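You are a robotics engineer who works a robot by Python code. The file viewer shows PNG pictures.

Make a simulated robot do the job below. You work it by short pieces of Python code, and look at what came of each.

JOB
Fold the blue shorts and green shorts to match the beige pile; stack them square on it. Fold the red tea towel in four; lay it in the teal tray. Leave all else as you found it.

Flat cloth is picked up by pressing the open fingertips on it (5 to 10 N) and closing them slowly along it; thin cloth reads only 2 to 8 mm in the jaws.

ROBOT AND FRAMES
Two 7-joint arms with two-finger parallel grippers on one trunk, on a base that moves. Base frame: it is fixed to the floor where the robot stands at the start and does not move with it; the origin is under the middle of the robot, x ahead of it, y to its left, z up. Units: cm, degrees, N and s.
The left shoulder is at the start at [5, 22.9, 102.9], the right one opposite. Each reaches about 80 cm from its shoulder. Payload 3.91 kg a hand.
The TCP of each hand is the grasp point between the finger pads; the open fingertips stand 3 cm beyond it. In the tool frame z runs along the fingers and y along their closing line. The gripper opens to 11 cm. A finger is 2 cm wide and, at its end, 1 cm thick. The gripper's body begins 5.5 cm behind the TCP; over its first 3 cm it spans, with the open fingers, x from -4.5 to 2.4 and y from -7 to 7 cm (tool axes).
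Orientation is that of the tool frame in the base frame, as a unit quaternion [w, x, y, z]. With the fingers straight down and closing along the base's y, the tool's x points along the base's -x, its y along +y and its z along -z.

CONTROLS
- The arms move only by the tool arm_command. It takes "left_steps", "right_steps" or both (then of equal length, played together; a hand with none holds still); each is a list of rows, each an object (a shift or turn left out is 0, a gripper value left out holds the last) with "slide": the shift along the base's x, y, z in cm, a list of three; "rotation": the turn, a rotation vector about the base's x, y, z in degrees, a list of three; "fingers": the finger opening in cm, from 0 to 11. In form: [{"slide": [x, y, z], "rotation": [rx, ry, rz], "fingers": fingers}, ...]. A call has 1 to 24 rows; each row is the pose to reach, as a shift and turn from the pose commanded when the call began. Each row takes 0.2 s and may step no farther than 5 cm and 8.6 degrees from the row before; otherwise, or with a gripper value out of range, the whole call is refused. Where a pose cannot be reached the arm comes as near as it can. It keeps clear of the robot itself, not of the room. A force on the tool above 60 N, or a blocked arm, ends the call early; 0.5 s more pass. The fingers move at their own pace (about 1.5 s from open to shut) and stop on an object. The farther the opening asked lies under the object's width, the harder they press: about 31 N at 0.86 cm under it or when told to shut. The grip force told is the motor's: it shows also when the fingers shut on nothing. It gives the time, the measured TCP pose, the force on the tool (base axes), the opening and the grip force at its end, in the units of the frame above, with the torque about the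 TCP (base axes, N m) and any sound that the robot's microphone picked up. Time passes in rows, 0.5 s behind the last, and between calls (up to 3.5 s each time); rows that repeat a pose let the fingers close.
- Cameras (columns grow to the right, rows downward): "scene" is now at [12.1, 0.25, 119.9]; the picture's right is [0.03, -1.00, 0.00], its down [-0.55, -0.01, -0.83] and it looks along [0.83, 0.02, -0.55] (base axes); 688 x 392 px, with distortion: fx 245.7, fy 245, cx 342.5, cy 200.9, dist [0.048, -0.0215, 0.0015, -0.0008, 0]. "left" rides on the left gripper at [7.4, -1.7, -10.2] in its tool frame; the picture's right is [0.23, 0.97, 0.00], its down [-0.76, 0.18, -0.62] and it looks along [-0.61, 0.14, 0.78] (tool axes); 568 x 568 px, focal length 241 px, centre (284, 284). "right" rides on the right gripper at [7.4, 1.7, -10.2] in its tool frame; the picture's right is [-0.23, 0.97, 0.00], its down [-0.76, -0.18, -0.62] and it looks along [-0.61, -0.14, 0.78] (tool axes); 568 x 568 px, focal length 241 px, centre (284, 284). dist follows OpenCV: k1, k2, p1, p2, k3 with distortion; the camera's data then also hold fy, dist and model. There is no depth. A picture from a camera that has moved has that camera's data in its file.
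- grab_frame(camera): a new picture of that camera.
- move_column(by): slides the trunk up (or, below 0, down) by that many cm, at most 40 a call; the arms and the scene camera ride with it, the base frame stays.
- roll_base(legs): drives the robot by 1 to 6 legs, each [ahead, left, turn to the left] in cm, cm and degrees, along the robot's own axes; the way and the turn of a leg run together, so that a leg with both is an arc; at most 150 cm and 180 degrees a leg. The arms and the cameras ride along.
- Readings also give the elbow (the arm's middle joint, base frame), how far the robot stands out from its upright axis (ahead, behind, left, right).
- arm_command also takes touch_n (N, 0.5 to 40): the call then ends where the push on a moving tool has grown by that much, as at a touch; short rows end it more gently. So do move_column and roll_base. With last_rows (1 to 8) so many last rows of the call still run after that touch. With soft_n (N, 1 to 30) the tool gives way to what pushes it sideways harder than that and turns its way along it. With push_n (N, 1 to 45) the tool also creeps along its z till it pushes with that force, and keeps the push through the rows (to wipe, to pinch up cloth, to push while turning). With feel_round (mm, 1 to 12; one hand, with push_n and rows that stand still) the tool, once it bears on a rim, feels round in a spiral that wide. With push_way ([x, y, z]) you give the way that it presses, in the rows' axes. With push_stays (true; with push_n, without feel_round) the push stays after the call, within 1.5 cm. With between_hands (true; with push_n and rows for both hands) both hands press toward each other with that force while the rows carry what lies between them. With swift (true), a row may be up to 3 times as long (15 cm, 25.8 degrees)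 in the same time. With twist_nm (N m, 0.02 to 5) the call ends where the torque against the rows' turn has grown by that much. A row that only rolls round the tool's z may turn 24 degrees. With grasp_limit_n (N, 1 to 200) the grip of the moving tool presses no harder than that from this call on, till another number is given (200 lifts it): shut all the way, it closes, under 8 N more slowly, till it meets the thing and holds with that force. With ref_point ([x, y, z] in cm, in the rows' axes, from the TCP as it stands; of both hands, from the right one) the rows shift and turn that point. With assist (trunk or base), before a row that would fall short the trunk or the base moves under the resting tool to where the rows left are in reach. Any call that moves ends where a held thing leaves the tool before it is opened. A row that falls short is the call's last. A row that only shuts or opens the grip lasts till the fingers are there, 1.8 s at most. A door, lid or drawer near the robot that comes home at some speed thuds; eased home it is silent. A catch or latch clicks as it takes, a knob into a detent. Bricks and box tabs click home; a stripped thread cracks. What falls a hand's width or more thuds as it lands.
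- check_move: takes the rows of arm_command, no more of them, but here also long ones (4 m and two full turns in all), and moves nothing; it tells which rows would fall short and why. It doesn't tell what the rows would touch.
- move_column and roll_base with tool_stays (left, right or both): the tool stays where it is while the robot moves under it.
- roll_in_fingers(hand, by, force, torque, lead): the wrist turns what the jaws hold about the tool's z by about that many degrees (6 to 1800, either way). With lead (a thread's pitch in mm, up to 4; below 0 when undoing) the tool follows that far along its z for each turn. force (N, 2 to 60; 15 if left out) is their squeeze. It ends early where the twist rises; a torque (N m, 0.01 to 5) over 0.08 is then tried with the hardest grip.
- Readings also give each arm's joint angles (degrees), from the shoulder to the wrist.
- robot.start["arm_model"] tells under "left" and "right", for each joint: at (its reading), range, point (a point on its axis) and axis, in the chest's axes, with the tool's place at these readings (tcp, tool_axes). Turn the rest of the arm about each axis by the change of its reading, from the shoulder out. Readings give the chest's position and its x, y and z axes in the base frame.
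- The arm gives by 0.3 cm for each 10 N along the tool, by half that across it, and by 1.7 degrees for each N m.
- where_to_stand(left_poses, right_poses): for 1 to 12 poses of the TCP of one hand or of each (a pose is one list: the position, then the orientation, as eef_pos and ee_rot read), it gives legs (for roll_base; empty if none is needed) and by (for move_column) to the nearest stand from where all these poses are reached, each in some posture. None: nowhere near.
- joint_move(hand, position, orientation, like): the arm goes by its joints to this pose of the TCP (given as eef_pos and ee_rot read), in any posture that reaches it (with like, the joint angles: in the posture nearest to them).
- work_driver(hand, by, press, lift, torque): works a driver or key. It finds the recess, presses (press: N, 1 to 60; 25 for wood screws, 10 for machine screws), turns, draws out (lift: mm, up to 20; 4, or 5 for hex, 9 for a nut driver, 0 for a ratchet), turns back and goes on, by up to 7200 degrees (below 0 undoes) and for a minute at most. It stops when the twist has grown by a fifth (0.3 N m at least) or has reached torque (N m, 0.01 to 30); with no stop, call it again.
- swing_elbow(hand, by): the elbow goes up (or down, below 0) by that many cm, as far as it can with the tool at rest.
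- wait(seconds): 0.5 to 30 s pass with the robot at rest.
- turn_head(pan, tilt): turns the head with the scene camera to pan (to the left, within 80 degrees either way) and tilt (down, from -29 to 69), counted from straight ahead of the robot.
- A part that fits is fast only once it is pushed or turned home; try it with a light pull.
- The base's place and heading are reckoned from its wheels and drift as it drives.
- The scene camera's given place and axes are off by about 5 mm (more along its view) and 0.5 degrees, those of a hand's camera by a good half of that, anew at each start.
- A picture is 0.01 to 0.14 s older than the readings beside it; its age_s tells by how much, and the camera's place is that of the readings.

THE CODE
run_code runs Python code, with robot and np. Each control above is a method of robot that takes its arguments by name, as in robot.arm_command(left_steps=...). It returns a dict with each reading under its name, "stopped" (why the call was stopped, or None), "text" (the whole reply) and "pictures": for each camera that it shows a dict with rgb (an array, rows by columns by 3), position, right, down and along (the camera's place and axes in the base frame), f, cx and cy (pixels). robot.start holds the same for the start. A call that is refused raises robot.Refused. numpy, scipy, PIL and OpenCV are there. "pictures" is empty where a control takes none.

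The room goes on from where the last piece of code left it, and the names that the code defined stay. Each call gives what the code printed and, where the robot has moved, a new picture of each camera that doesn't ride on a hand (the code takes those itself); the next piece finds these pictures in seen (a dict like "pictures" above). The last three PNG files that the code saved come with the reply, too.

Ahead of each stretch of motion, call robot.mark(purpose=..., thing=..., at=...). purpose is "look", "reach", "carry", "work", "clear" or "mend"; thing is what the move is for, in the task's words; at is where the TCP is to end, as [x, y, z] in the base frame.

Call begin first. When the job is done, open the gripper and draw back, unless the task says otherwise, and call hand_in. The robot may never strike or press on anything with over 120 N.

Request:
begin()

```text
The code runs in /workdir/runs/start0.
time: 0.0
left_eef_pos: [48.31, 28.92, 102.36]
left_ee_rot: [-0.003, -0.001, 1.0, 0.002]
left_contact_force: [0.0, 0.0, 0.0]
left_moment: [0.0, 0.0, 0.0]
left_finger_gap: 11.0
left_grasp_force: 0.1
left_joint angles: [128.8, 46.8, -113.8, 85.4, -65.0, 98.3, -145.1]
left_elbow: [23.09, 44.21, 116.41]
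right_eef_pos: [40.75, -8.54, 99.8]
right_ee_rot: [-0.002, 0.001, 1.0, 0.003]
right_contact_force: [0.0, 0.0, 0.0]
right_moment: [0.0, 0.0, 0.0]
right_finger_gap: 11.0
right_grasp_force: 0.1
right_joint angles: [113.6, 29.7, -89.5, 101.5, -67.1, 97.4, -106.5]
right_elbow: [30.61, -36.52, 114.11]
trunk travel left (down, up): [-24.9, 25.4]
robot x, y, heading: [-0.07, 0.05, 0.1]
stands out: [53.0, 30.0, 51.0, 42.0]
chest position: [-0.02, -0.02, 102.86]
chest axes: [[1.0, 0.0, 0.0], [0.0, 1.0, 0.0], [0.0, 0.0, 1.0]]
head pan, tilt: [1.6, 33.6]
at 0 s; pictures: scene
```

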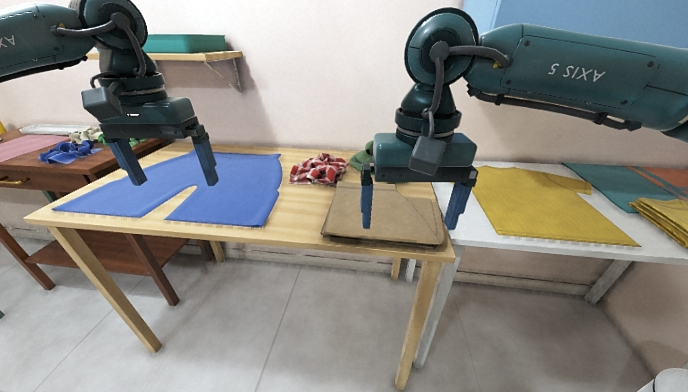

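```python
from PIL import Image
import json
print(robot.start.keys())
print({k:v for k,v in robot.start.items() if k not in('pictures','text')})
def save(p,name,s=2):
    im=Image.fromarray(p['rgb']); im=im.resize((int(im.width*s),int(im.height*s)),Image.LANCZOS); im.save(name)
P={}
for c in ['scene','left','right']:
    r=robot.grab_frame(camera=c)
    p=r['pictures'][c]; P[c]=p
    print(c,{k:v for k,v in p.items() if k!='rgb'})
    save(p,c+'.png',2.5 if c=='scene' else 2)
```

```text
dict_keys(['stopped', 'text', 'time', 'left_eef_pos', 'left_ee_rot', 'left_contact_force', 'left_moment', 'left_finger_gap', 'left_grasp_force', 'left_joint angles', 'left_elbow', 'right_eef_pos', 'right_ee_rot', 'right_contact_force', 'right_moment', 'right_finger_gap', 'right_grasp_force', 'right_joint angles', 'right_elbow', 'trunk travel left (down, up)', 'robot x, y, heading', 'stands out', 'chest position', 'chest axes', 'head pan, tilt', 'pictures', 'arm_model'])
{'stopped': None, 'time': 0.0, 'left_eef_pos': [48.31, 28.92, 102.36], 'left_ee_rot': [-0.003, -0.001, 1.0, 0.002], 'left_contact_force': [0.0, 0.0, 0.0], 'left_moment': [0.0, 0.0, 0.0], 'left_finger_gap': 11.0, 'left_grasp_force': 0.1, 'left_joint angles': [128.8, 46.8, -113.8, 85.4, -65.0, 98.3, -145.1], 'left_elbow': [23.09, 44.21, 116.41], 'right_eef_pos': [40.75, -8.54, 99.8], 'right_ee_rot': [-0.002, 0.001, 1.0, 0.003], 'right_contact_force': [0.0, 0.0, 0.0], 'right_moment': [0.0, 0.0, 0.0], 'right_finger_gap': 11.0, 'right_grasp_force': 0.1, 'right_joint angles': [113.6, 29.7, -89.5, 101.5, -67.1, 97.4, -106.5], 'right_elbow': [30.61, -36.52, 114.11], 'trunk travel left (down, up)': [-24.9, 25.4], 'robot x, y, heading': [-0.07, 0.05, 0.1], 'stands out': [53.0, 30.0, 51.0, 42.0], 'chest position': [-0.02, -0.02, 102.86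], 'chest axes': [[1.0, 0.0, 0.0], [0.0, 1.0, 0.0], [0.0, 0.0, 1.0]], 'head pan, tilt': [1.6, 33.6], 'arm_model': {'left': {'at': [128.83, 46.81, -113.81, 85.39, -64.96, 98.3, -145.13], 'range': [[-66.0, 170.0], [-23.0, 147.0], [-147.0, 147.0], [2.0, 144.0], [-164.0, 164.0], [-115.0, 115.0], [-172.0, 172.0]], 'point': [[5.0, 16.46, 0.0], [5.0, 22.9, 0.0], [9.96, 29.68, 3.99], [23.07, 44.25, 13.51], [31.82, 40.37, 15.67], [48.41, 28.84, 18.49], [48.38, 28.86, 12.99]], 'axis': [[0.0, -1.0, 0.0], [-0.627, 0.0, 0.779], [-0.5332, -0.7291, -0.4292], [0.3443, 0.2763, -0.8973], [-0.8131, 0.5655, -0.1379], [0.5709, 0.821, 0.0002], [0.0053, -0.0039, 1.0]], 'slides': [False, False, False, False, False, False, False], 'tcp': [48.31, 28.91, -0.51], 'tool_axes': [[-1.0, -0.001, 0.0053], [-0.0009, 1.0, 0.0039], [-0.0053, 0.0039, -1.0]]}, 'right': {'at': [113.61, 29.68, -89.55, 101.46, -67.06, 97.38, -106.46], 'range': [[-66.0, 170.0], [-23.0, 147.0], [-147.0, 147.0], [2.0, 144.0], [-164.0, 164.0], [-115.0, 115.0], [-172.0, 172.0]], 'point': [[5.0, -16.46, 0.0], [5.0, -22.9, 0.0], [12.4, -27.5, 3.24], [30.58, -36.51, 11.2], [35.04, -28.02, 13.23], [40.82, -8.64, 15.93], [40.8, -8.61, 10.43]], 'axis': [[0.0, -1.0, 0.0], [0.4005, 0.0, -0.9163], [0.7961, -0.4951, 0.348], [-0.4041, -0.0069, 0.9147], [0.2832, 0.9499, 0.1323], [-0.9585, 0.2851, 0.0048], [-0.0035, 0.0051, -1.0]], 'slides': [False, False, False, False, False, False, False], 'tcp': [40.75, -8.54, -3.07], 'tool_axes': [[-1.0, 0.0019, 0.0035], [0.0019, 1.0, 0.0051], [-0.0035, 0.0051, -1.0]]}}}
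scene {'position': array([ 12.1 ,   0.25, 119.9 ]), 'right': array([ 0.0271, -0.9996,  0.    ]), 'down': array([-0.5533, -0.015 , -0.8329]), 'along': array([ 0.8326,  0.0226, -0.5535]), 'f': 245.7, 'cx': 342.5, 'cy': 200.9, 'fy': 245.0, 'dist': array([ 0.048 , -0.0215,  0.0015, -0.0008,  0.    ]), 'model': 'radial', 'age_s': 0.04}
left {'position': array([ 40.94,  27.19, 112.59]), 'right': array([-0.2274,  0.9738,  0.0062]), 'down': array([0.765 , 0.1748, 0.6198]), 'along': array([ 0.6025,  0.1457, -0.7847]), 'f': 240.6, 'cx': 284.0, 'cy': 284.0, 'age_s': 0.028}
right {'position': array([ 33.44,  -6.9 , 110.19]), 'right': array([0.2297, 0.9732, 0.0052]), 'down': array([ 0.7636, -0.1836,  0.6191]), 'along': array([ 0.6035, -0.1383, -0.7853]), 'f': 240.6, 'cx': 284.0, 'cy': 284.0, 'age_s': 0.041}
at 0 s; pictures: scene.png, left.png, right.png
```

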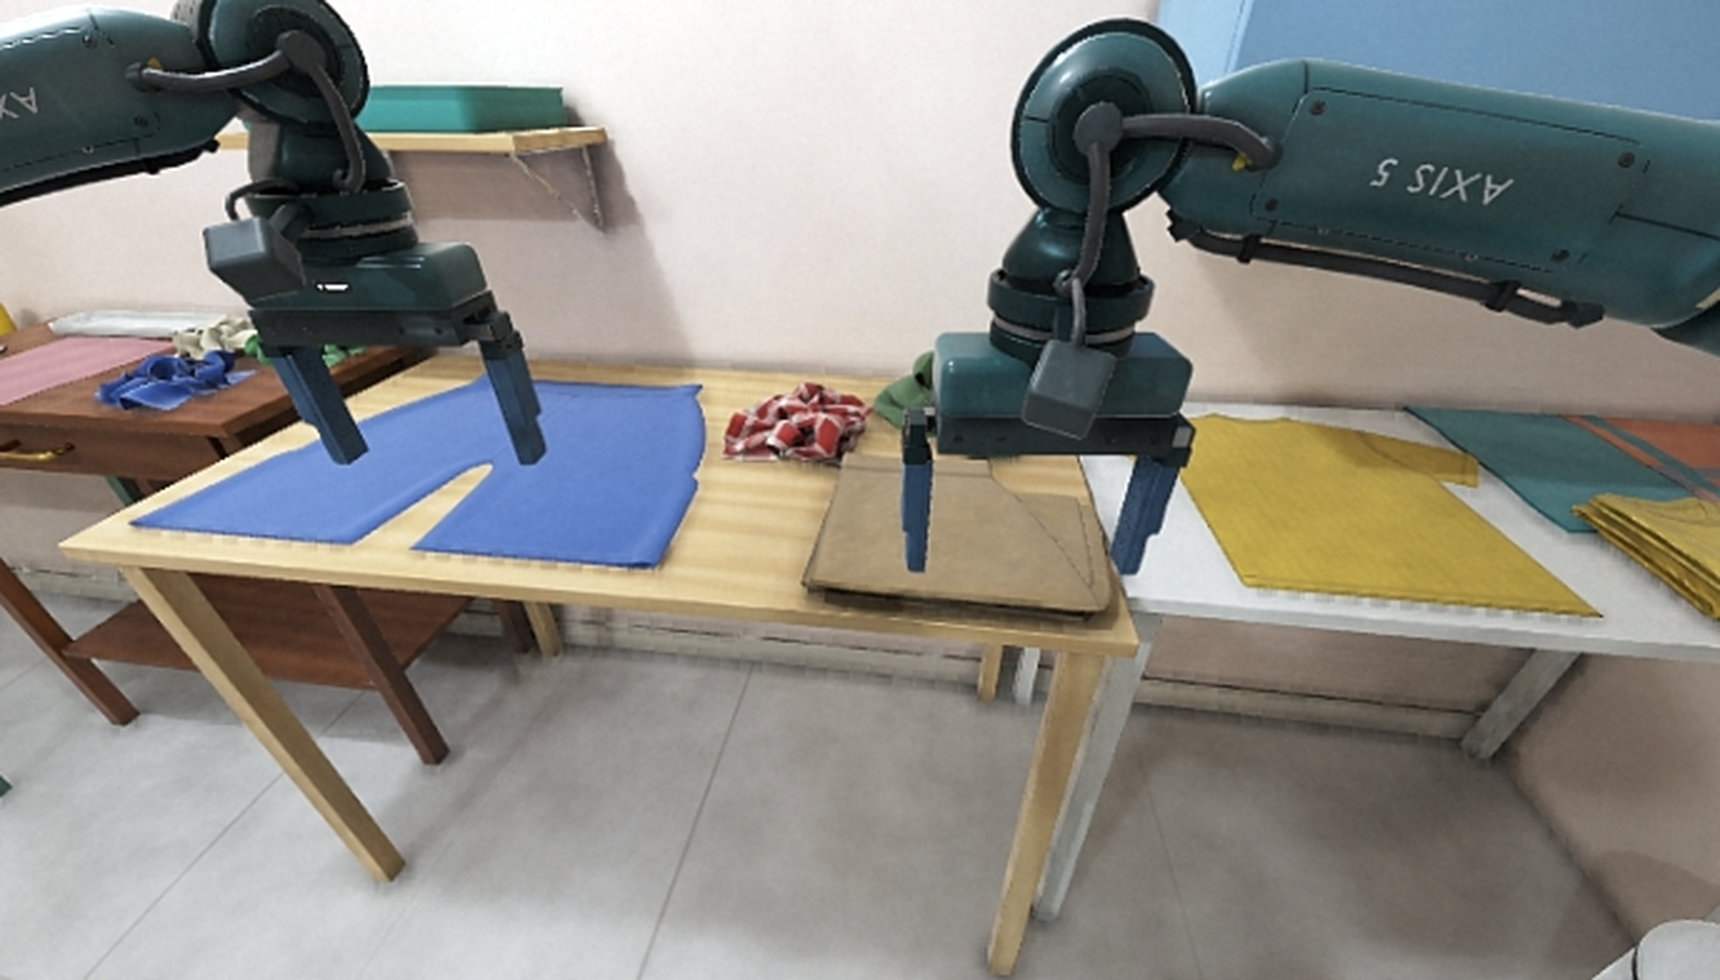

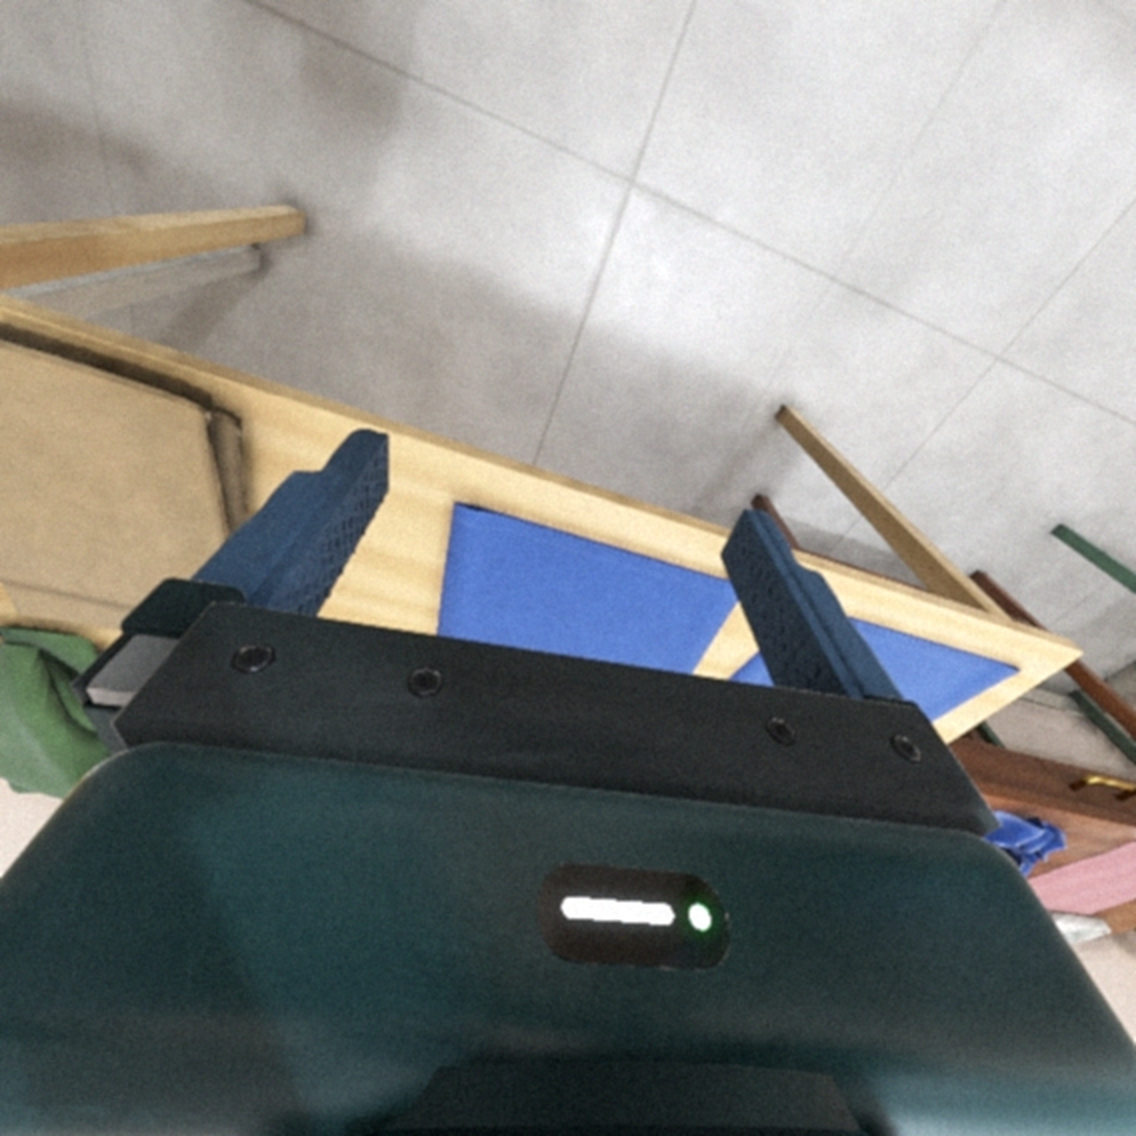

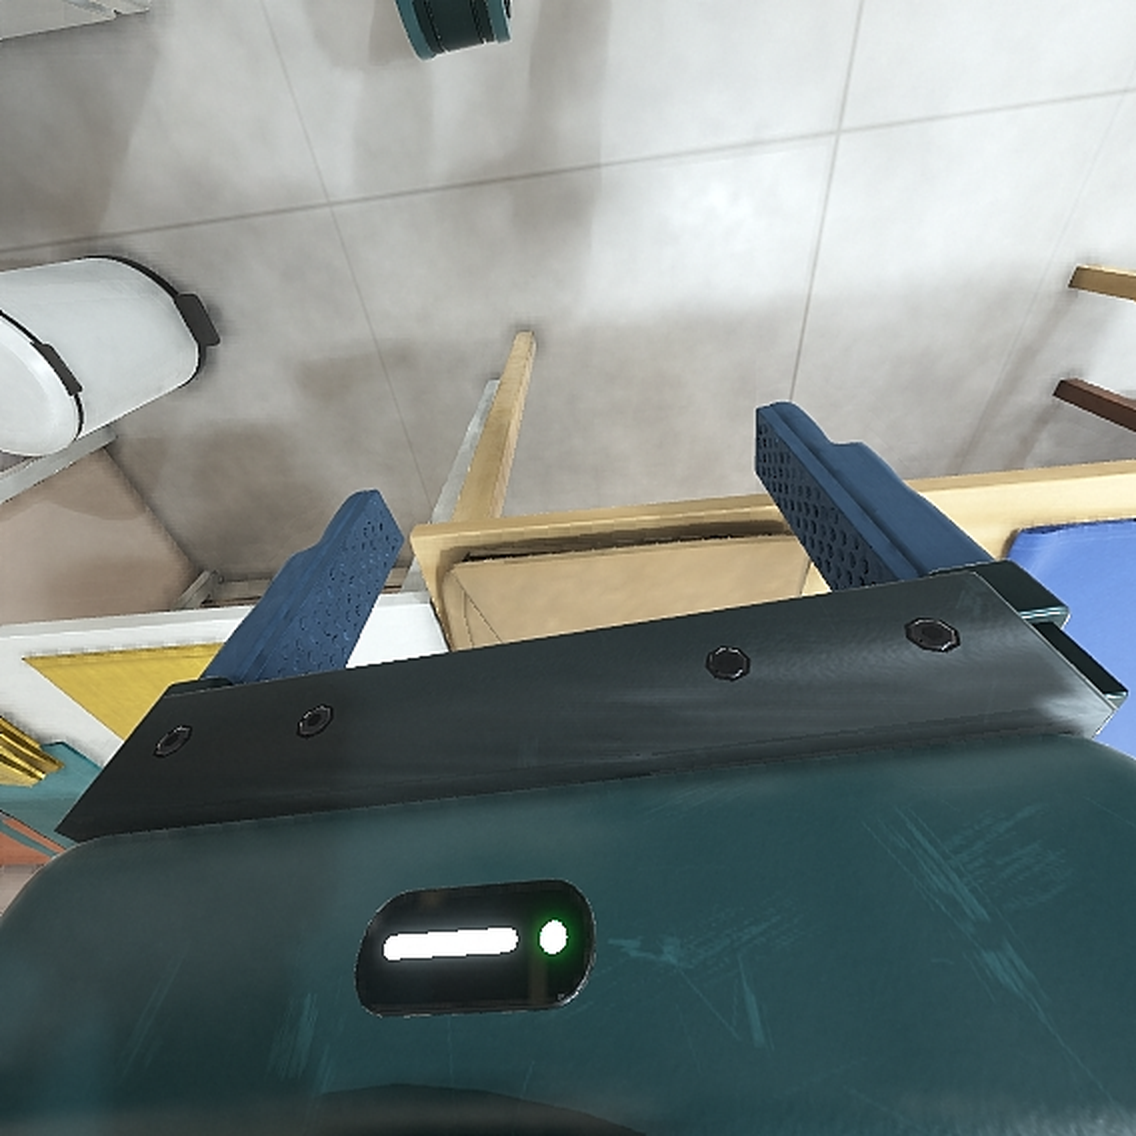

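```python
import cv2
def KD(p):
    K=np.array([[p['f'],0,p['cx']],[0,p.get('fy',p['f']),p['cy']],[0,0,1.]]); D=np.array(p.get('dist',np.zeros(5)),float); return K,D
def Rm(p): return np.array([p['right'],p['down'],p['along']],float)
def ray(p,u,v,s=1):
    K,D=KD(p)
    u=(u+0.5)/s-0.5; v=(v+0.5)/s-0.5
    n=cv2.undistortPoints(np.array([[[u,v]]],float),K,D)[0,0]
    d=Rm(p).T@np.array([n[0],n[1],1]); return np.array(p['position'],float),d/np.linalg.norm(d)
def onz(p,u,v,z,s=1):
    o,d=ray(p,u,v,s); return o+d*(z-o[2])/d[2]
def tri(*rs):
    A=np.zeros((3,3));b=np.zeros(3)
    for o,d in rs:
        M=np.eye(3)-np.outer(d,d);A+=M;b+=M@o
    x=np.linalg.solve(A,b); return x.round(2),[round(float(np.linalg.norm(np.cross(x-o,d))),2) for o,d in rs]
def proj(p,X):
    X=np.atleast_2d(np.array(X,float)); K,D=KD(p)
    c=(X-np.array(p['position']))@Rm(p).T
    return cv2.projectPoints(c.reshape(-1,1,3),np.zeros(3),np.zeros(3),K,D)[0].reshape(-1,2)
S=P['scene'];L=P['left'];R_=P['right']
print('FL',tri(ray(S,60,545,2.5),ray(L,1081,652,2)))
print('FR',tri(ray(S,1138,643,2.5),ray(R_,412,527,2)))
print('blue corner R',tri(ray(S,660,567,2.5),ray(L,455,503,2),ray(R_,1014,532,2)))
print('blue corner L',tri(ray(S,130,523,2.5),ray(L,1018,668,2)))
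print('leg',tri(ray(S,1000,972,2.5),ray(L,302,220,2),ray(R_,527,333,2)))
```

```text
FL (array([68.84, 95.94, 74.67]), [0.08, 0.08])
FR (array([ 49.13, -21.91,  81.73]), [0.13, 0.13])
blue corner R (array([62.71, 22.88, 78.02]), [0.39, 0.13, 0.3])
blue corner L (array([72.18, 89.71, 75.55]), [0.22, 0.22])
leg (array([ 56.33, -21.47,  -2.97]), [0.9, 0.9, 1.3])
at 0 s; pictures: none, as the robot has not moved
```

```python
from PIL import ImageDraw
def topdown(p,z,xr,yr,ppc=8,name='top.png',grid=10,T=None,marks=None):
    # picture: up=+x, left=+y ; T maps (a,b)->base xy
    xs=np.arange(xr[1],xr[0],-1/ppc); ys=np.arange(yr[1],yr[0],-1/ppc)
    X,Y=np.meshgrid(xs,ys,indexing='ij')
    ab=np.stack([X.ravel(),Y.ravel()],1)
    if T is not None: ab=T(ab)
    pts=np.c_[ab,np.full(len(ab),z)]
    c=(pts-np.array(p['position']))@Rm(p).T
    K,D=KD(p); zc=np.maximum(c[:,2],1e-3); x=c[:,0]/zc;y=c[:,1]/zc; r2=x*x+y*y
    f=1+D[0]*r2+D[1]*r2*r2
    xd=x*f+2*D[2]*x*y+D[3]*(r2+2*x*x); yd=y*f+D[2]*(r2+2*y*y)+2*D[3]*x*y
    u=K[0,0]*xd+K[0,2]; v=K[1,1]*yd+K[1,2]; bad=(c[:,2]<=0)|(r2>3.2); u[bad]=-10; v[bad]=-10
    img=cv2.remap(p['rgb'],u.reshape(X.shape).astype('f4'),v.reshape(X.shape).astype('f4'),cv2.INTER_CUBIC)
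    im=Image.fromarray(img); d=ImageDraw.Draw(im,'RGBA')
    if grid:
        for gx in range(int(np.ceil(xr[0]/grid))*grid,int(xr[1])+1,grid):
            yy=(xr[1]-gx)*ppc; d.line([(0,yy),(im.width,yy)],fill=(0,0,0,60)); d.text((2,yy),str(gx),fill=(255,0,0,255),font_size=14)
        for gy in range(int(np.ceil(yr[0]/grid))*grid,int(yr[1])+1,grid):
            xx=(yr[1]-gy)*ppc; d.line([(xx,0),(xx,im.height)],fill=(0,0,0,60)); d.text((xx+2,2),str(gy),fill=(255,0,0,255),font_size=14)
    for m in (marks or []):
        xx=(yr[1]-m[1])*ppc; yy=(xr[1]-m[0])*ppc; d.ellipse([xx-4,yy-4,xx+4,yy+4],outline=(255,0,255,255),width=2)
    if name: im.save(name)
    return im
def crop(p,box,s,name):
    im=Image.fromarray(p['rgb']).crop(box); im.resize((int(im.width*s),int(im.height*s)),Image.BICUBIC).save(name)
topdown(S,76,(40,135),(-50,110),9)
crop(S,(270,120,470,270),7,'c1.png')
crop(L,(0,120,200,420),4,'c2.png')
```

```text
at 0 s; pictures: top.png, c1.png, c2.png
```

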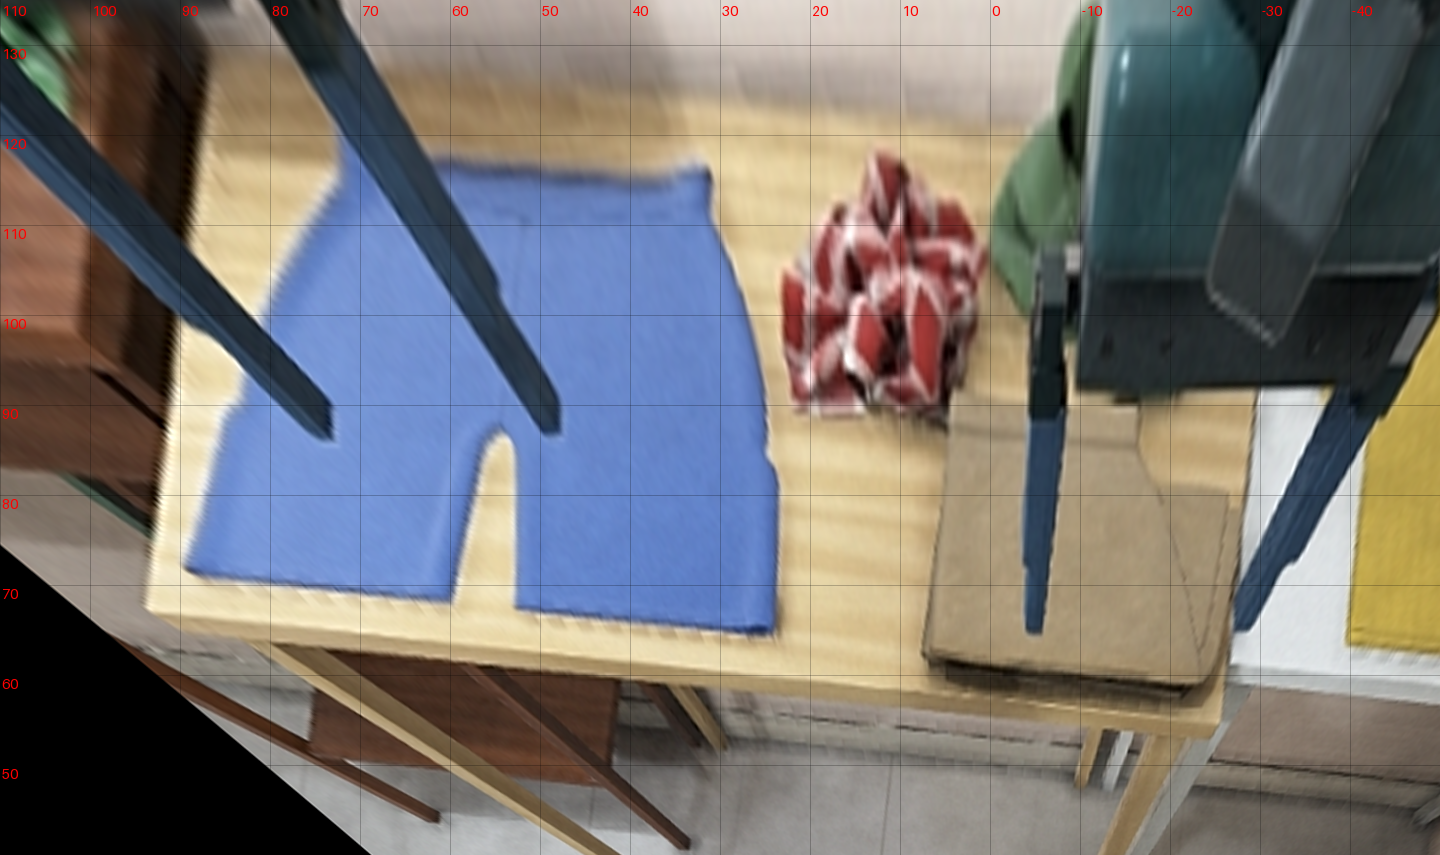

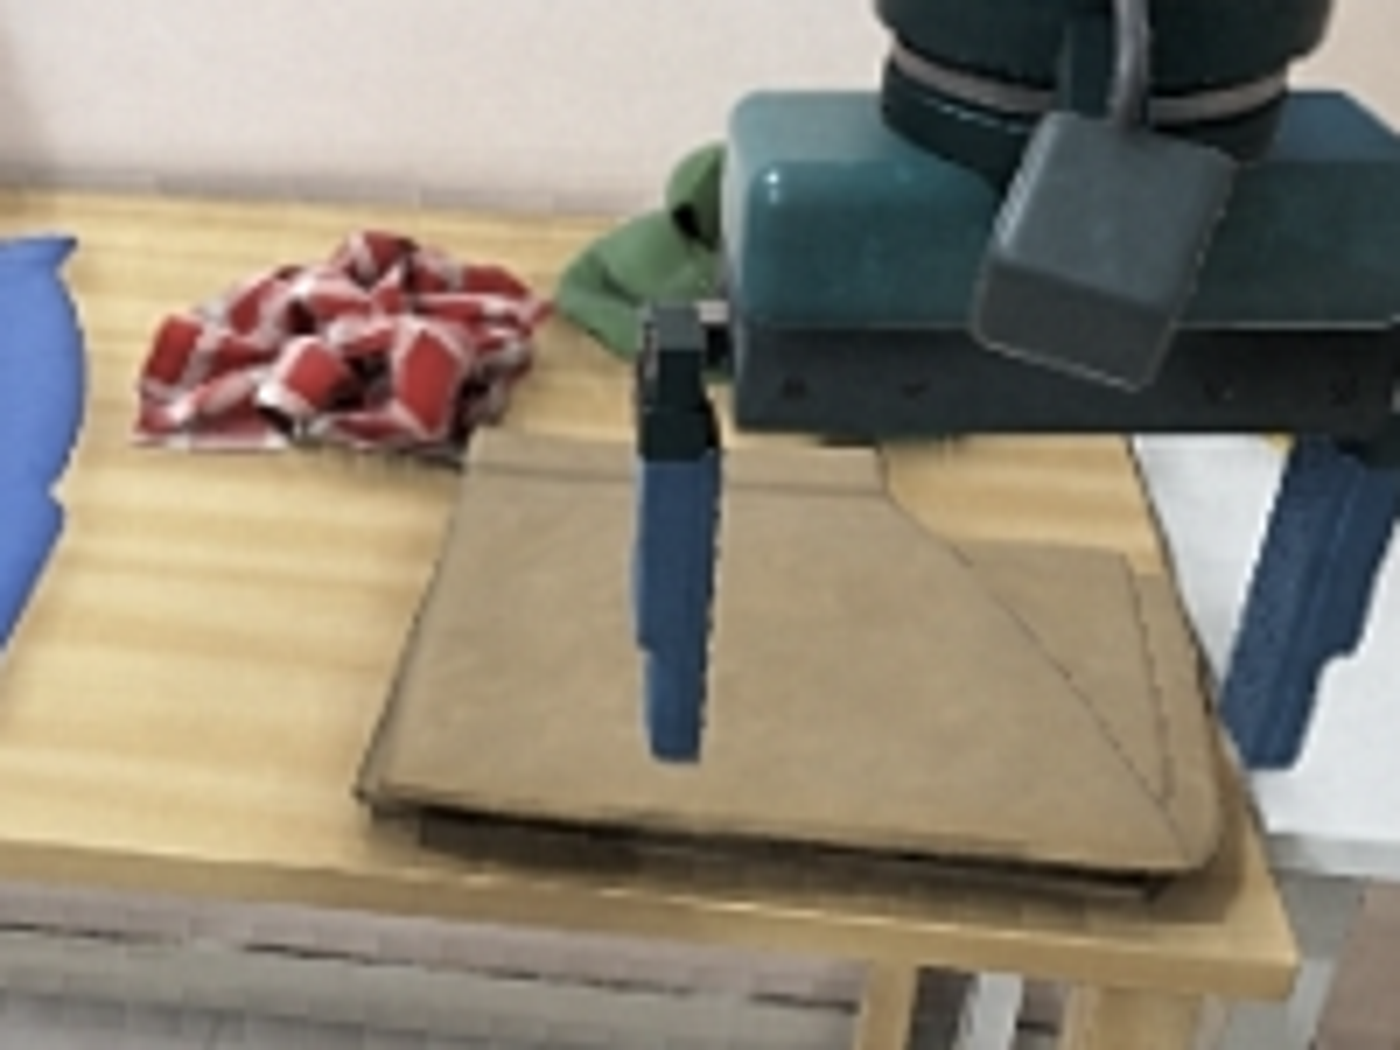

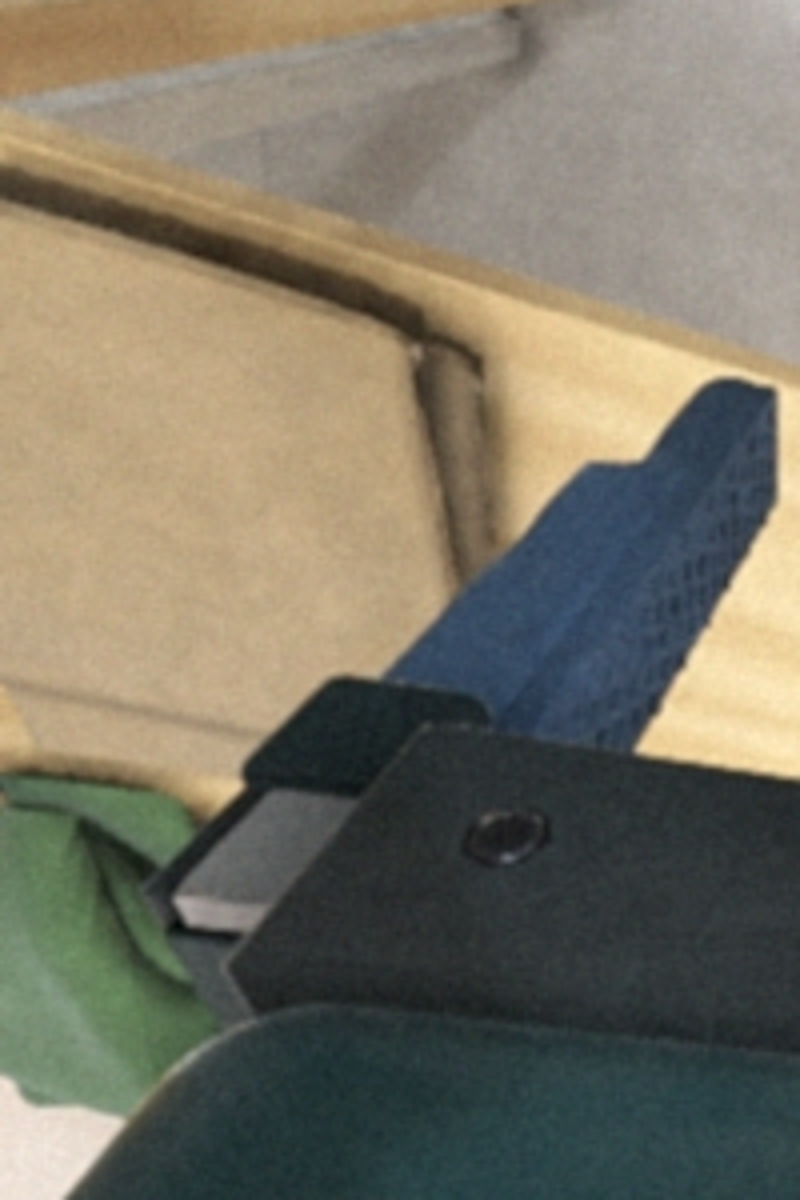

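```python
robot.mark(purpose='look',thing='table and blue shorts',at=[48.3,28.9,102.4])
r=robot.turn_head(pan=0,tilt=62)
print(r['text'])
S2=robot.grab_frame(camera='scene')['pictures']['scene']; save(S2,'scene.png',2)
print(onz(R_,465,55,0,2),onz(R_,465,55,5,2))
for z in (75,76):
    print(z,onz(S,60,545,z,2.5),onz(S,1138,643,z,2.5),onz(S,430,356,z,2.5),onz(S,880,378,z,2.5))
```

```text
time: 1.3
left_eef_pos: [48.31, 28.92, 102.36]
left_ee_rot: [-0.003, -0.001, 1.0, 0.002]
left_contact_force: [0.0, 0.0, 0.1]
left_moment: [0.0, 0.0, 0.0]
left_finger_gap: 11.0
left_grasp_force: 0.1
left_joint angles: [128.8, 46.8, -113.8, 85.4, -65.0, 98.3, -145.1]
left_elbow: [23.11, 44.29, 116.4]
right_eef_pos: [40.75, -8.54, 99.8]
right_ee_rot: [-0.002, 0.001, 1.0, 0.003]
right_contact_force: [0.0, 0.0, 0.0]
right_moment: [0.0, 0.0, 0.0]
right_finger_gap: 11.0
right_grasp_force: 0.1
right_joint angles: [113.6, 29.7, -89.5, 101.5, -67.1, 97.4, -106.5]
right_elbow: [30.61, -36.52, 114.11]
trunk travel left (down, up): [-24.9, 25.4]
robot x, y, heading: [-0.07, 0.05, 0.1]
stands out: [53.0, 30.0, 51.0, 42.0]
chest position: [-0.02, -0.02, 102.86]
chest axes: [[1.0, 0.0, 0.0], [0.0, 1.0, 0.0], [0.0, 0.0, 1.0]]
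head pan, tilt: [0.0, 61.9]
[ 13.58388073 -18.45138124   0.        ] [ 14.48487534 -17.92722382   5.        ]
75 [68.47501487 95.41287796 75.        ] [ 55.69485629 -25.99136053  75.        ] [130.99629235  89.25833923  75.        ] [122.84928528  -1.12554404  75.        ]
76 [67.21944661 93.29343747 76.        ] [ 54.72392408 -25.40692043  76.        ] [128.34826802  87.27597087  76.        ] [120.38270877  -1.09490831  76.        ]
at 1 s; pictures: scene, scene.png
```

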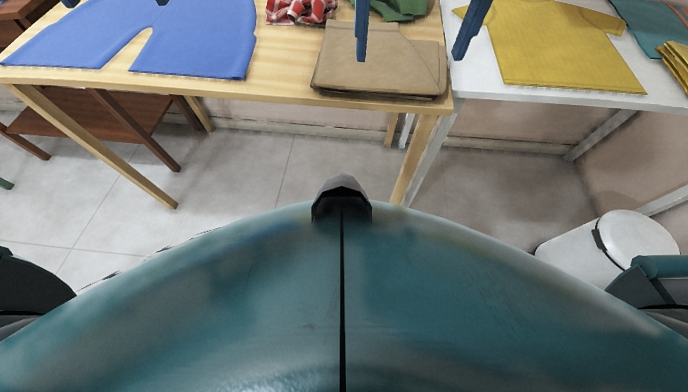

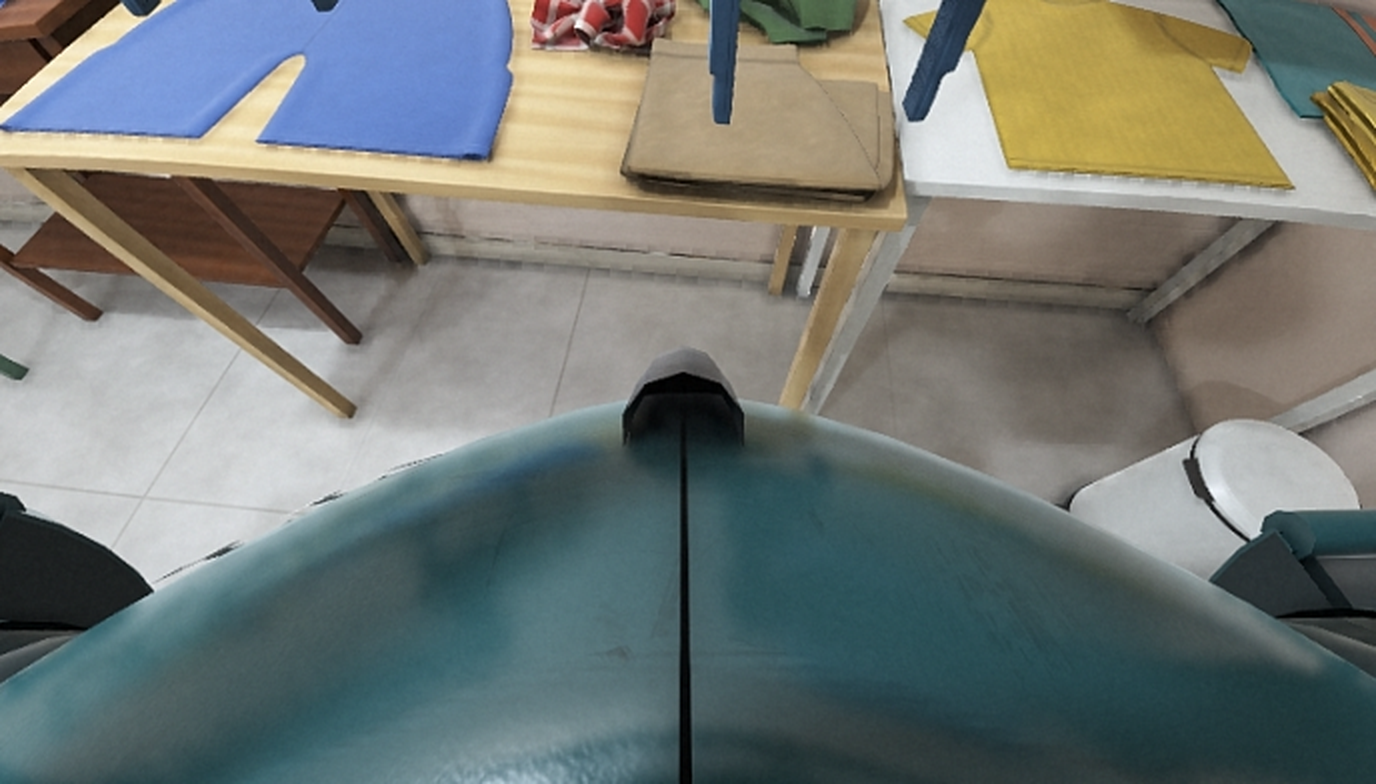

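```python
print({k:v for k,v in S2.items() if k!='rgb'})
crop(S2,(295,0,465,115),8,'c1.png')
topdown(S2,79,(45,105),(-35,15),20,grid=5)
# pile corners from several views
print('pile near-left top',tri(ray(S,358/7+270,793/7+120),ray(L,410/4,345/4+120)))
print('waist right',tri(ray(S,878/7+270,447/7+120),ray(L,30/4,745/4+120)))
print('band right',tri(ray(S,887/7+270,495/7+120),ray(L,8/4,688/4+120)))
```

```text
{'position': array([ 9.5400e+00, -1.0000e-02,  1.1592e+02]), 'right': array([-3.e-04, -1.e+00,  0.e+00]), 'down': array([-8.824e-01,  3.000e-04, -4.705e-01]), 'along': array([ 4.705e-01, -1.000e-04, -8.824e-01]), 'f': 245.7, 'cx': 342.5, 'cy': 200.9, 'fy': 245.0, 'dist': array([ 0.048 , -0.0215,  0.0015, -0.0008,  0.    ]), 'model': 'radial', 'age_s': 0.035}
pile near-left top (array([57.73,  6.51, 80.37]), [0.38, 0.38])
waist right (array([ 82.17, -15.03,  80.24]), [0.05, 0.05])
band right (array([ 79.13, -15.08,  79.59]), [0.05, 0.05])
at 1 s; pictures: c1.png, top.png
```

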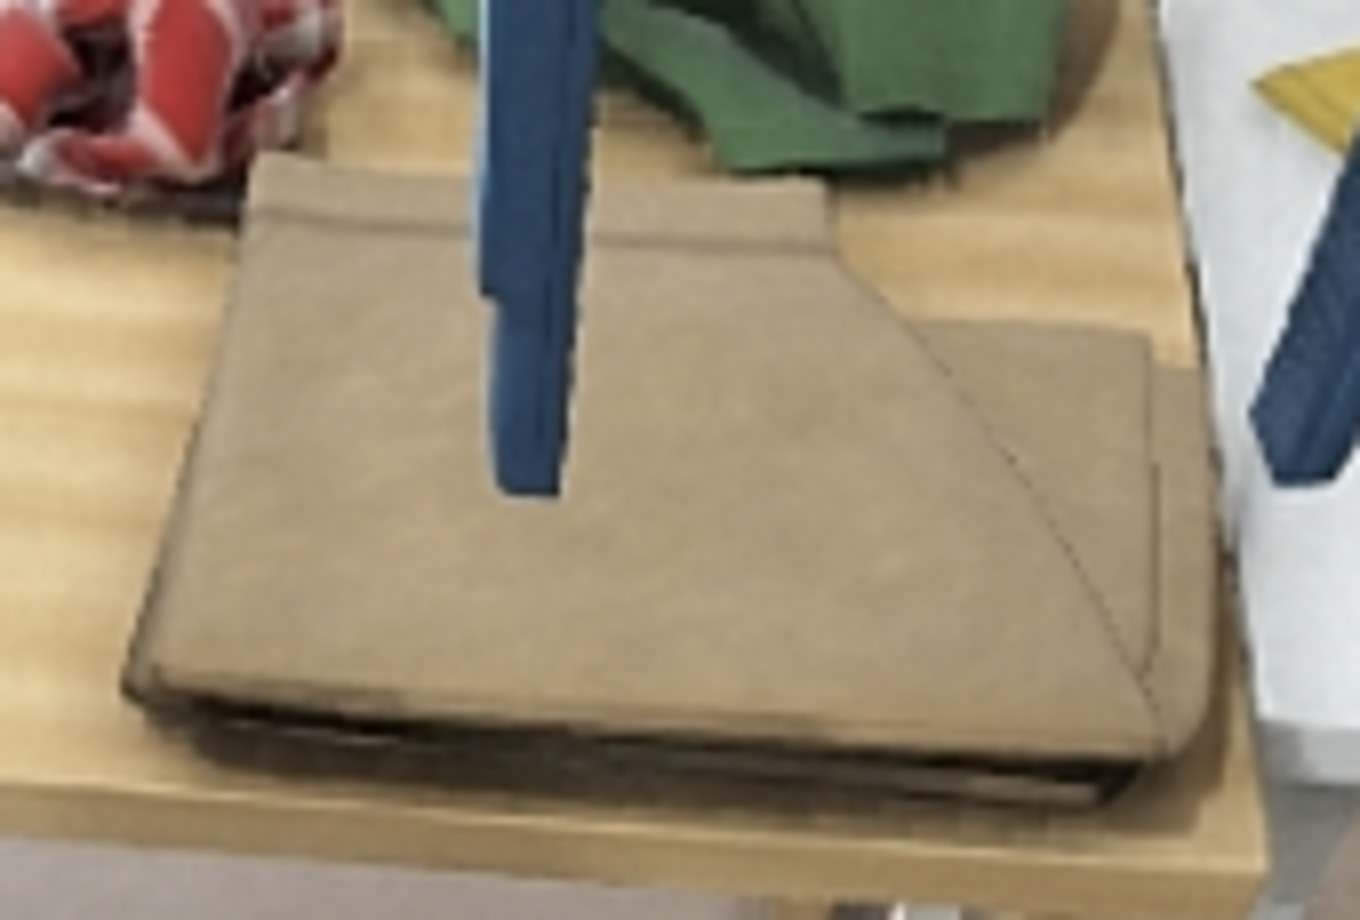

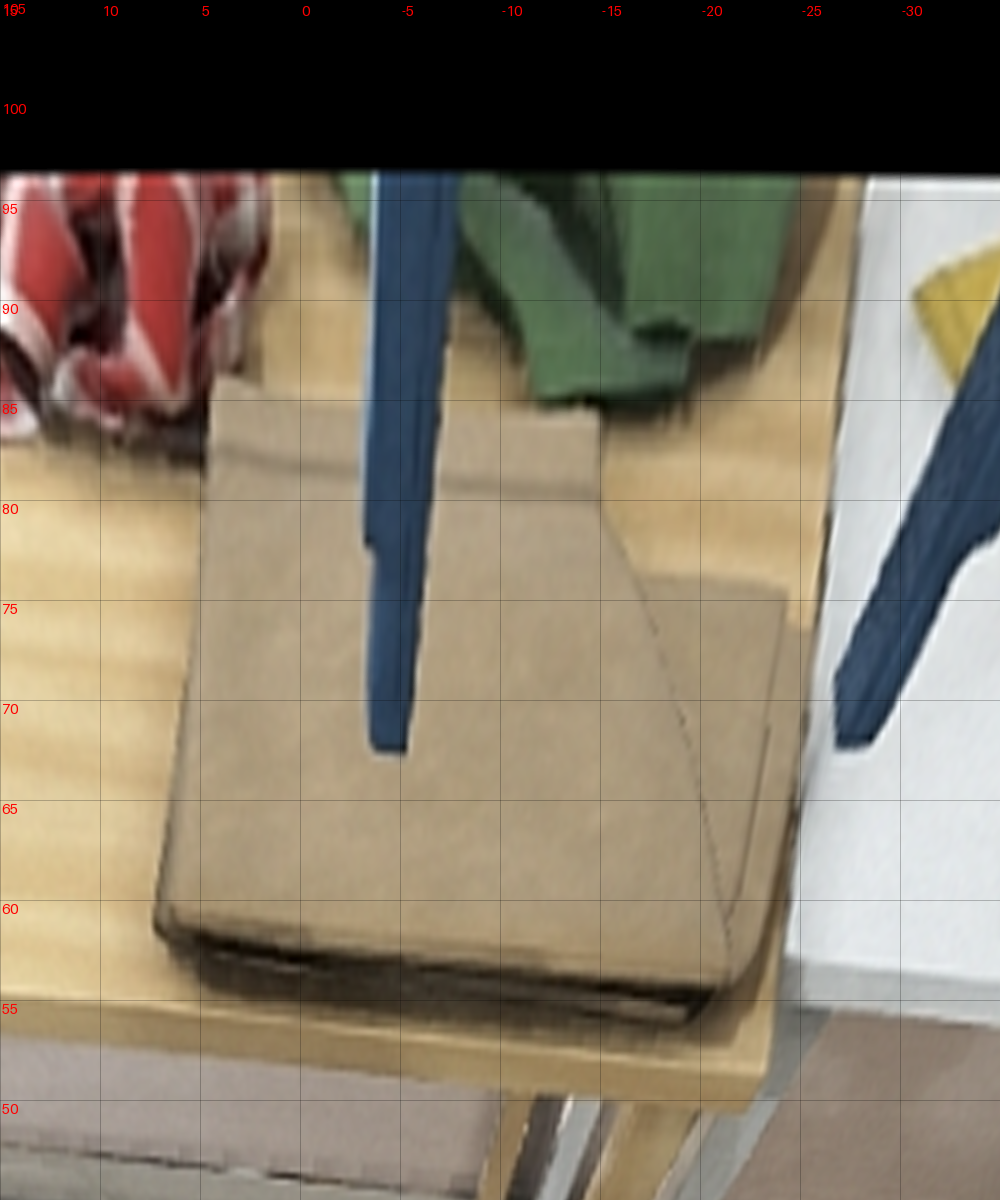

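```python
from scipy.spatial.transform import Rotation as Rot
from scipy.optimize import least_squares
a1=topdown(R_,5,(-5,70),(-60,60),6,name=None); a2=topdown(L,5,(-5,70),(-60,60),6,name=None)
im=Image.new('RGB',(a1.width,a1.height*2)); im.paste(a1,(0,0)); im.paste(a2,(0,a1.height)); im.save('top.png')
AM=robot.start['arm_model']
def fk(h,q,full=False):
    m=AM[h]; R=np.eye(3); t=np.zeros(3); pts=[]
    for i in range(7):
        p=np.array(m['point'][i]); ax=np.array(m['axis'][i]); ax=ax/np.linalg.norm(ax)
        pts.append(R@p+t)
        Ri=Rot.from_rotvec(ax*np.radians(q[i]-m['at'][i])).as_matrix()
        t=R@(p-Ri@p)+t; R=R@Ri
    pos=R@np.array(m['tcp'])+t; Rt=R@np.array(m['tool_axes']).T
    return (pos,Rt,np.array(pts)) if full else (pos,Rt)
for h in('left','right'):
    pts=np.array(AM[h]['point']); print(h,np.linalg.norm(pts[3]-pts[1]),np.linalg.norm(pts[5]-pts[3]),np.linalg.norm(np.array(AM[h]['tcp'])-pts[5]))
    q=list(AM[h]['at']); 
    for e in (2,10,20,30,45):
        q[3]=e; print(e,np.linalg.norm(fk(h,q,True)[2][5]-pts[1]))
TH=np.radians(-6.0); EA=np.array([np.cos(TH),np.sin(TH)]); EB=np.array([-np.sin(TH),np.cos(TH)]); O=np.array([55.2,-25.7])
def T(ab): ab=np.array(ab,float); return O+ab[...,:1]*EA+ab[...,1:2]*EB
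def Ti(xy): d=np.array(xy,float)[...,:2]-O; return np.stack([d@EA,d@EB],-1)
for n,uv in dict(hemL=(130,523),hemLi=(352,543),hemRi=(412,549),hemR=(660,567),waistR=(700,386),waistL=(487,377),crotch=(487,464)).items(): print(n,Ti(onz(S,*uv,76,2.5)).round(1))
# shelf on wall plane a=67
def ona(p,u,v,a,s=1):
    o,d=ray(p,u,v,s); t=(a-Ti(o)[0])/(d[:2]@EA); X=o+t*d; return np.r_[Ti(X),X[2]].round(1)
print('shelf back right',ona(S,606,129,67,2.5),'bracket foot',ona(S,604,232,67,2.5))
for a in (40,44,48): print(a,ona(S,497,137,a,2.5),ona(S,215,135,a,2.5))
crop(S,(70,20,260,105),7,'c1.png')
```

```text
left 31.06231639784773 30.07297956638151 19.00039210121728
2 61.06459139577236
10 61.12089565145023
20 60.7727460609712
30 59.962203468334046
45 57.893860170346244
right 31.06458594605761 30.066050621922393 19.00039210121728
2 61.06008962203146
10 61.116168390288735
20 60.7677715075724
30 59.95702181456674
45 57.888446819159626
hemL [  4.4 116. ]
hemLi [ 4.1 86.6]
hemRi [ 3.9 79. ]
hemR [ 4.3 50. ]
waistR [54.1 63. ]
waistL [ 52.6 102.6]
crotch [23.  82.8]
shelf back right [ 67.   77.5 114.5] bracket foot [67.  81.8 98.8]
40 [ 40.   78.8 114.7] [ 40.  119.3 114.5]
44 [ 44.   81.5 114.4] [ 44.  123.9 114.3]
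48 [ 48.   84.2 114.2] [ 48.  128.5 114. ]
at 1 s; pictures: top.png, c1.png
```

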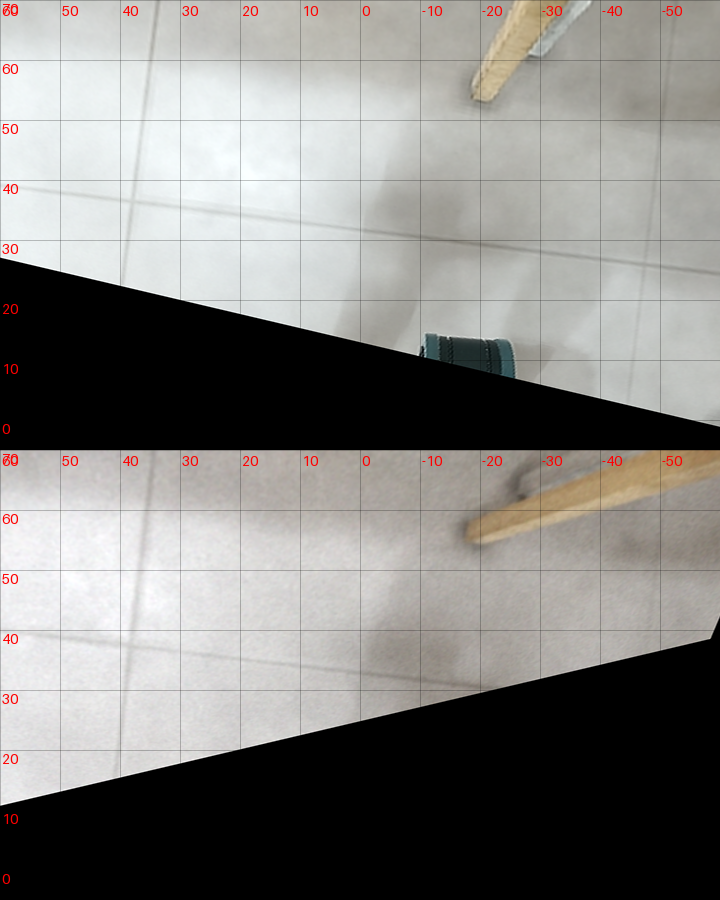

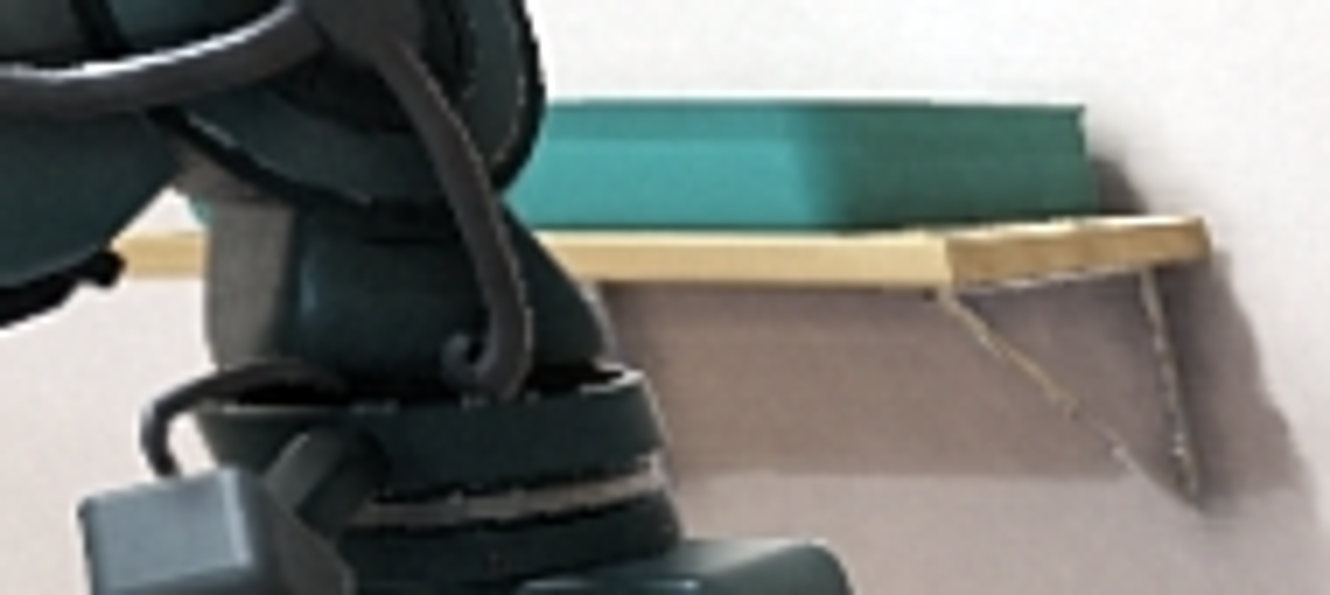

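```python
def q2R(q): return Rot.from_quat([q[1],q[2],q[3],q[0]])
def R2q(R): x,y,z,w=R.as_quat(); return [w,x,y,z]
RZ=lambda d:Rot.from_euler('z',d,degrees=True); RY=lambda d:Rot.from_euler('y',d,degrees=True); RX=lambda d:Rot.from_euler('x',d,degrees=True)
R0=Rot.from_matrix(np.diag([1.,-1,-1]))   # fingers down, camera on far side, closing along y
def ori(yaw=0,tilt=0,side=0):
    # tilt>0: fingers point ahead; side>0: fingers point to the left
    return RZ(yaw)*RX(side)*RY(-tilt)*R0
state=r
def cur(h,st=None):
    st=st or state; return np.array(st[h+'_eef_pos'],float),q2R(st[h+'_ee_rot'])
def rel(h,poses,st=None):
    p0,Rc=cur(h,st)
    return [dict(slide=(np.array(p)-p0).round(3).tolist(),rotation=np.degrees((R*Rc.inv()).as_rotvec()).round(3).tolist()) for p,R in poses]
def toRobot(stand,p,R):
    a0,b0,ph=stand; return RZ(-ph).apply(np.array(p,float)-[a0,b0,0]),RZ(-ph)*R
preL=[([45,32,100],ori(-90)),([45,32,98],ori(-5))]; preR=[([42,-25,100],ori(90)),([45,-30,98],ori(5))]
def test(seq,show=True):
    l=list(preL);rr=list(preR)
    for st,pl,pr in seq: l.append(toRobot(st,*pl)); rr.append(toRobot(st,*pr))
    c=robot.check_move(left_steps=rel('left',l),right_steps=rel('right',rr))
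    if show: print([ (np.round(x[0]).tolist(),np.round(y[0]).tolist()) for x,y in zip(l[2:],rr[2:])]); print('   ',c['text'])
    return c
zt=78.7
for ph,bs,be in ((30,92,42),(45,85,35),(55,80,30)):
    s0=(-22,bs,ph); s1=(-22,be,ph)
    print(ph)
    c=test([(s0,([9,111,zt],ori(0,0)),([48,100,zt],ori(0,30))),(s0,([9,100,zt+15],ori(0,0)),([48,93,zt+8],ori(0,30))),
      (s1,([9,66,zt+15],ori(0,0)),([49,72,zt+8],ori(0,30))),(s1,([9,54,zt+2],ori(0,0)),([49,65,zt+2],ori(0,30)))])
print(c.keys())
```

```text
30
[([36.0, 1.0, 79.0], [65.0, -28.0, 79.0]), ([31.0, -9.0, 94.0], [61.0, -34.0, 87.0]), ([39.0, 5.0, 94.0], [76.0, -10.0, 87.0]), ([33.0, -5.0, 81.0], [73.0, -16.0, 81.0])]
    right hand would fall short: row 3, 4, 5, 6 (row 3: joint 7 at its end (1 is at the shoulder); short by 10.0 cm and 118.0 degrees; another posture of the arm reaches the last pose; with assist the robot looks for a place from which the rows are in reach)
45
[([40.0, -4.0, 79.0], [60.0, -39.0, 79.0]), ([33.0, -11.0, 94.0], [55.0, -44.0, 87.0]), ([44.0, -0.0, 94.0], [76.0, -24.0, 87.0]), ([35.0, -8.0, 81.0], [71.0, -29.0, 81.0])]
    right hand would fall short: row 3, 4, 5, 6 (row 3: joint 7 at its end (1 is at the shoulder); short by 9.2 cm and 109.0 degrees; another posture of the arm reaches the last pose; with assist the robot looks for a place from which the rows are in reach)
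55
[([43.0, -8.0, 79.0], [57.0, -46.0, 79.0]), ([34.0, -14.0, 94.0], [51.0, -50.0, 87.0]), ([47.0, -5.0, 94.0], [75.0, -34.0, 87.0]), ([37.0, -12.0, 81.0], [69.0, -38.0, 81.0])]
    right hand would fall short: row 3, 4, 5, 6 (row 3: joint 7 at its end (1 is at the shoulder); short by 9.6 cm and 104.0 degrees; another posture of the arm reaches the last pose; with assist the robot looks for a place from which the rows are in reach)
dict_keys(['stopped', 'text', 'right hand would fall short', 'pictures'])
at 1 s; pictures: scene
```

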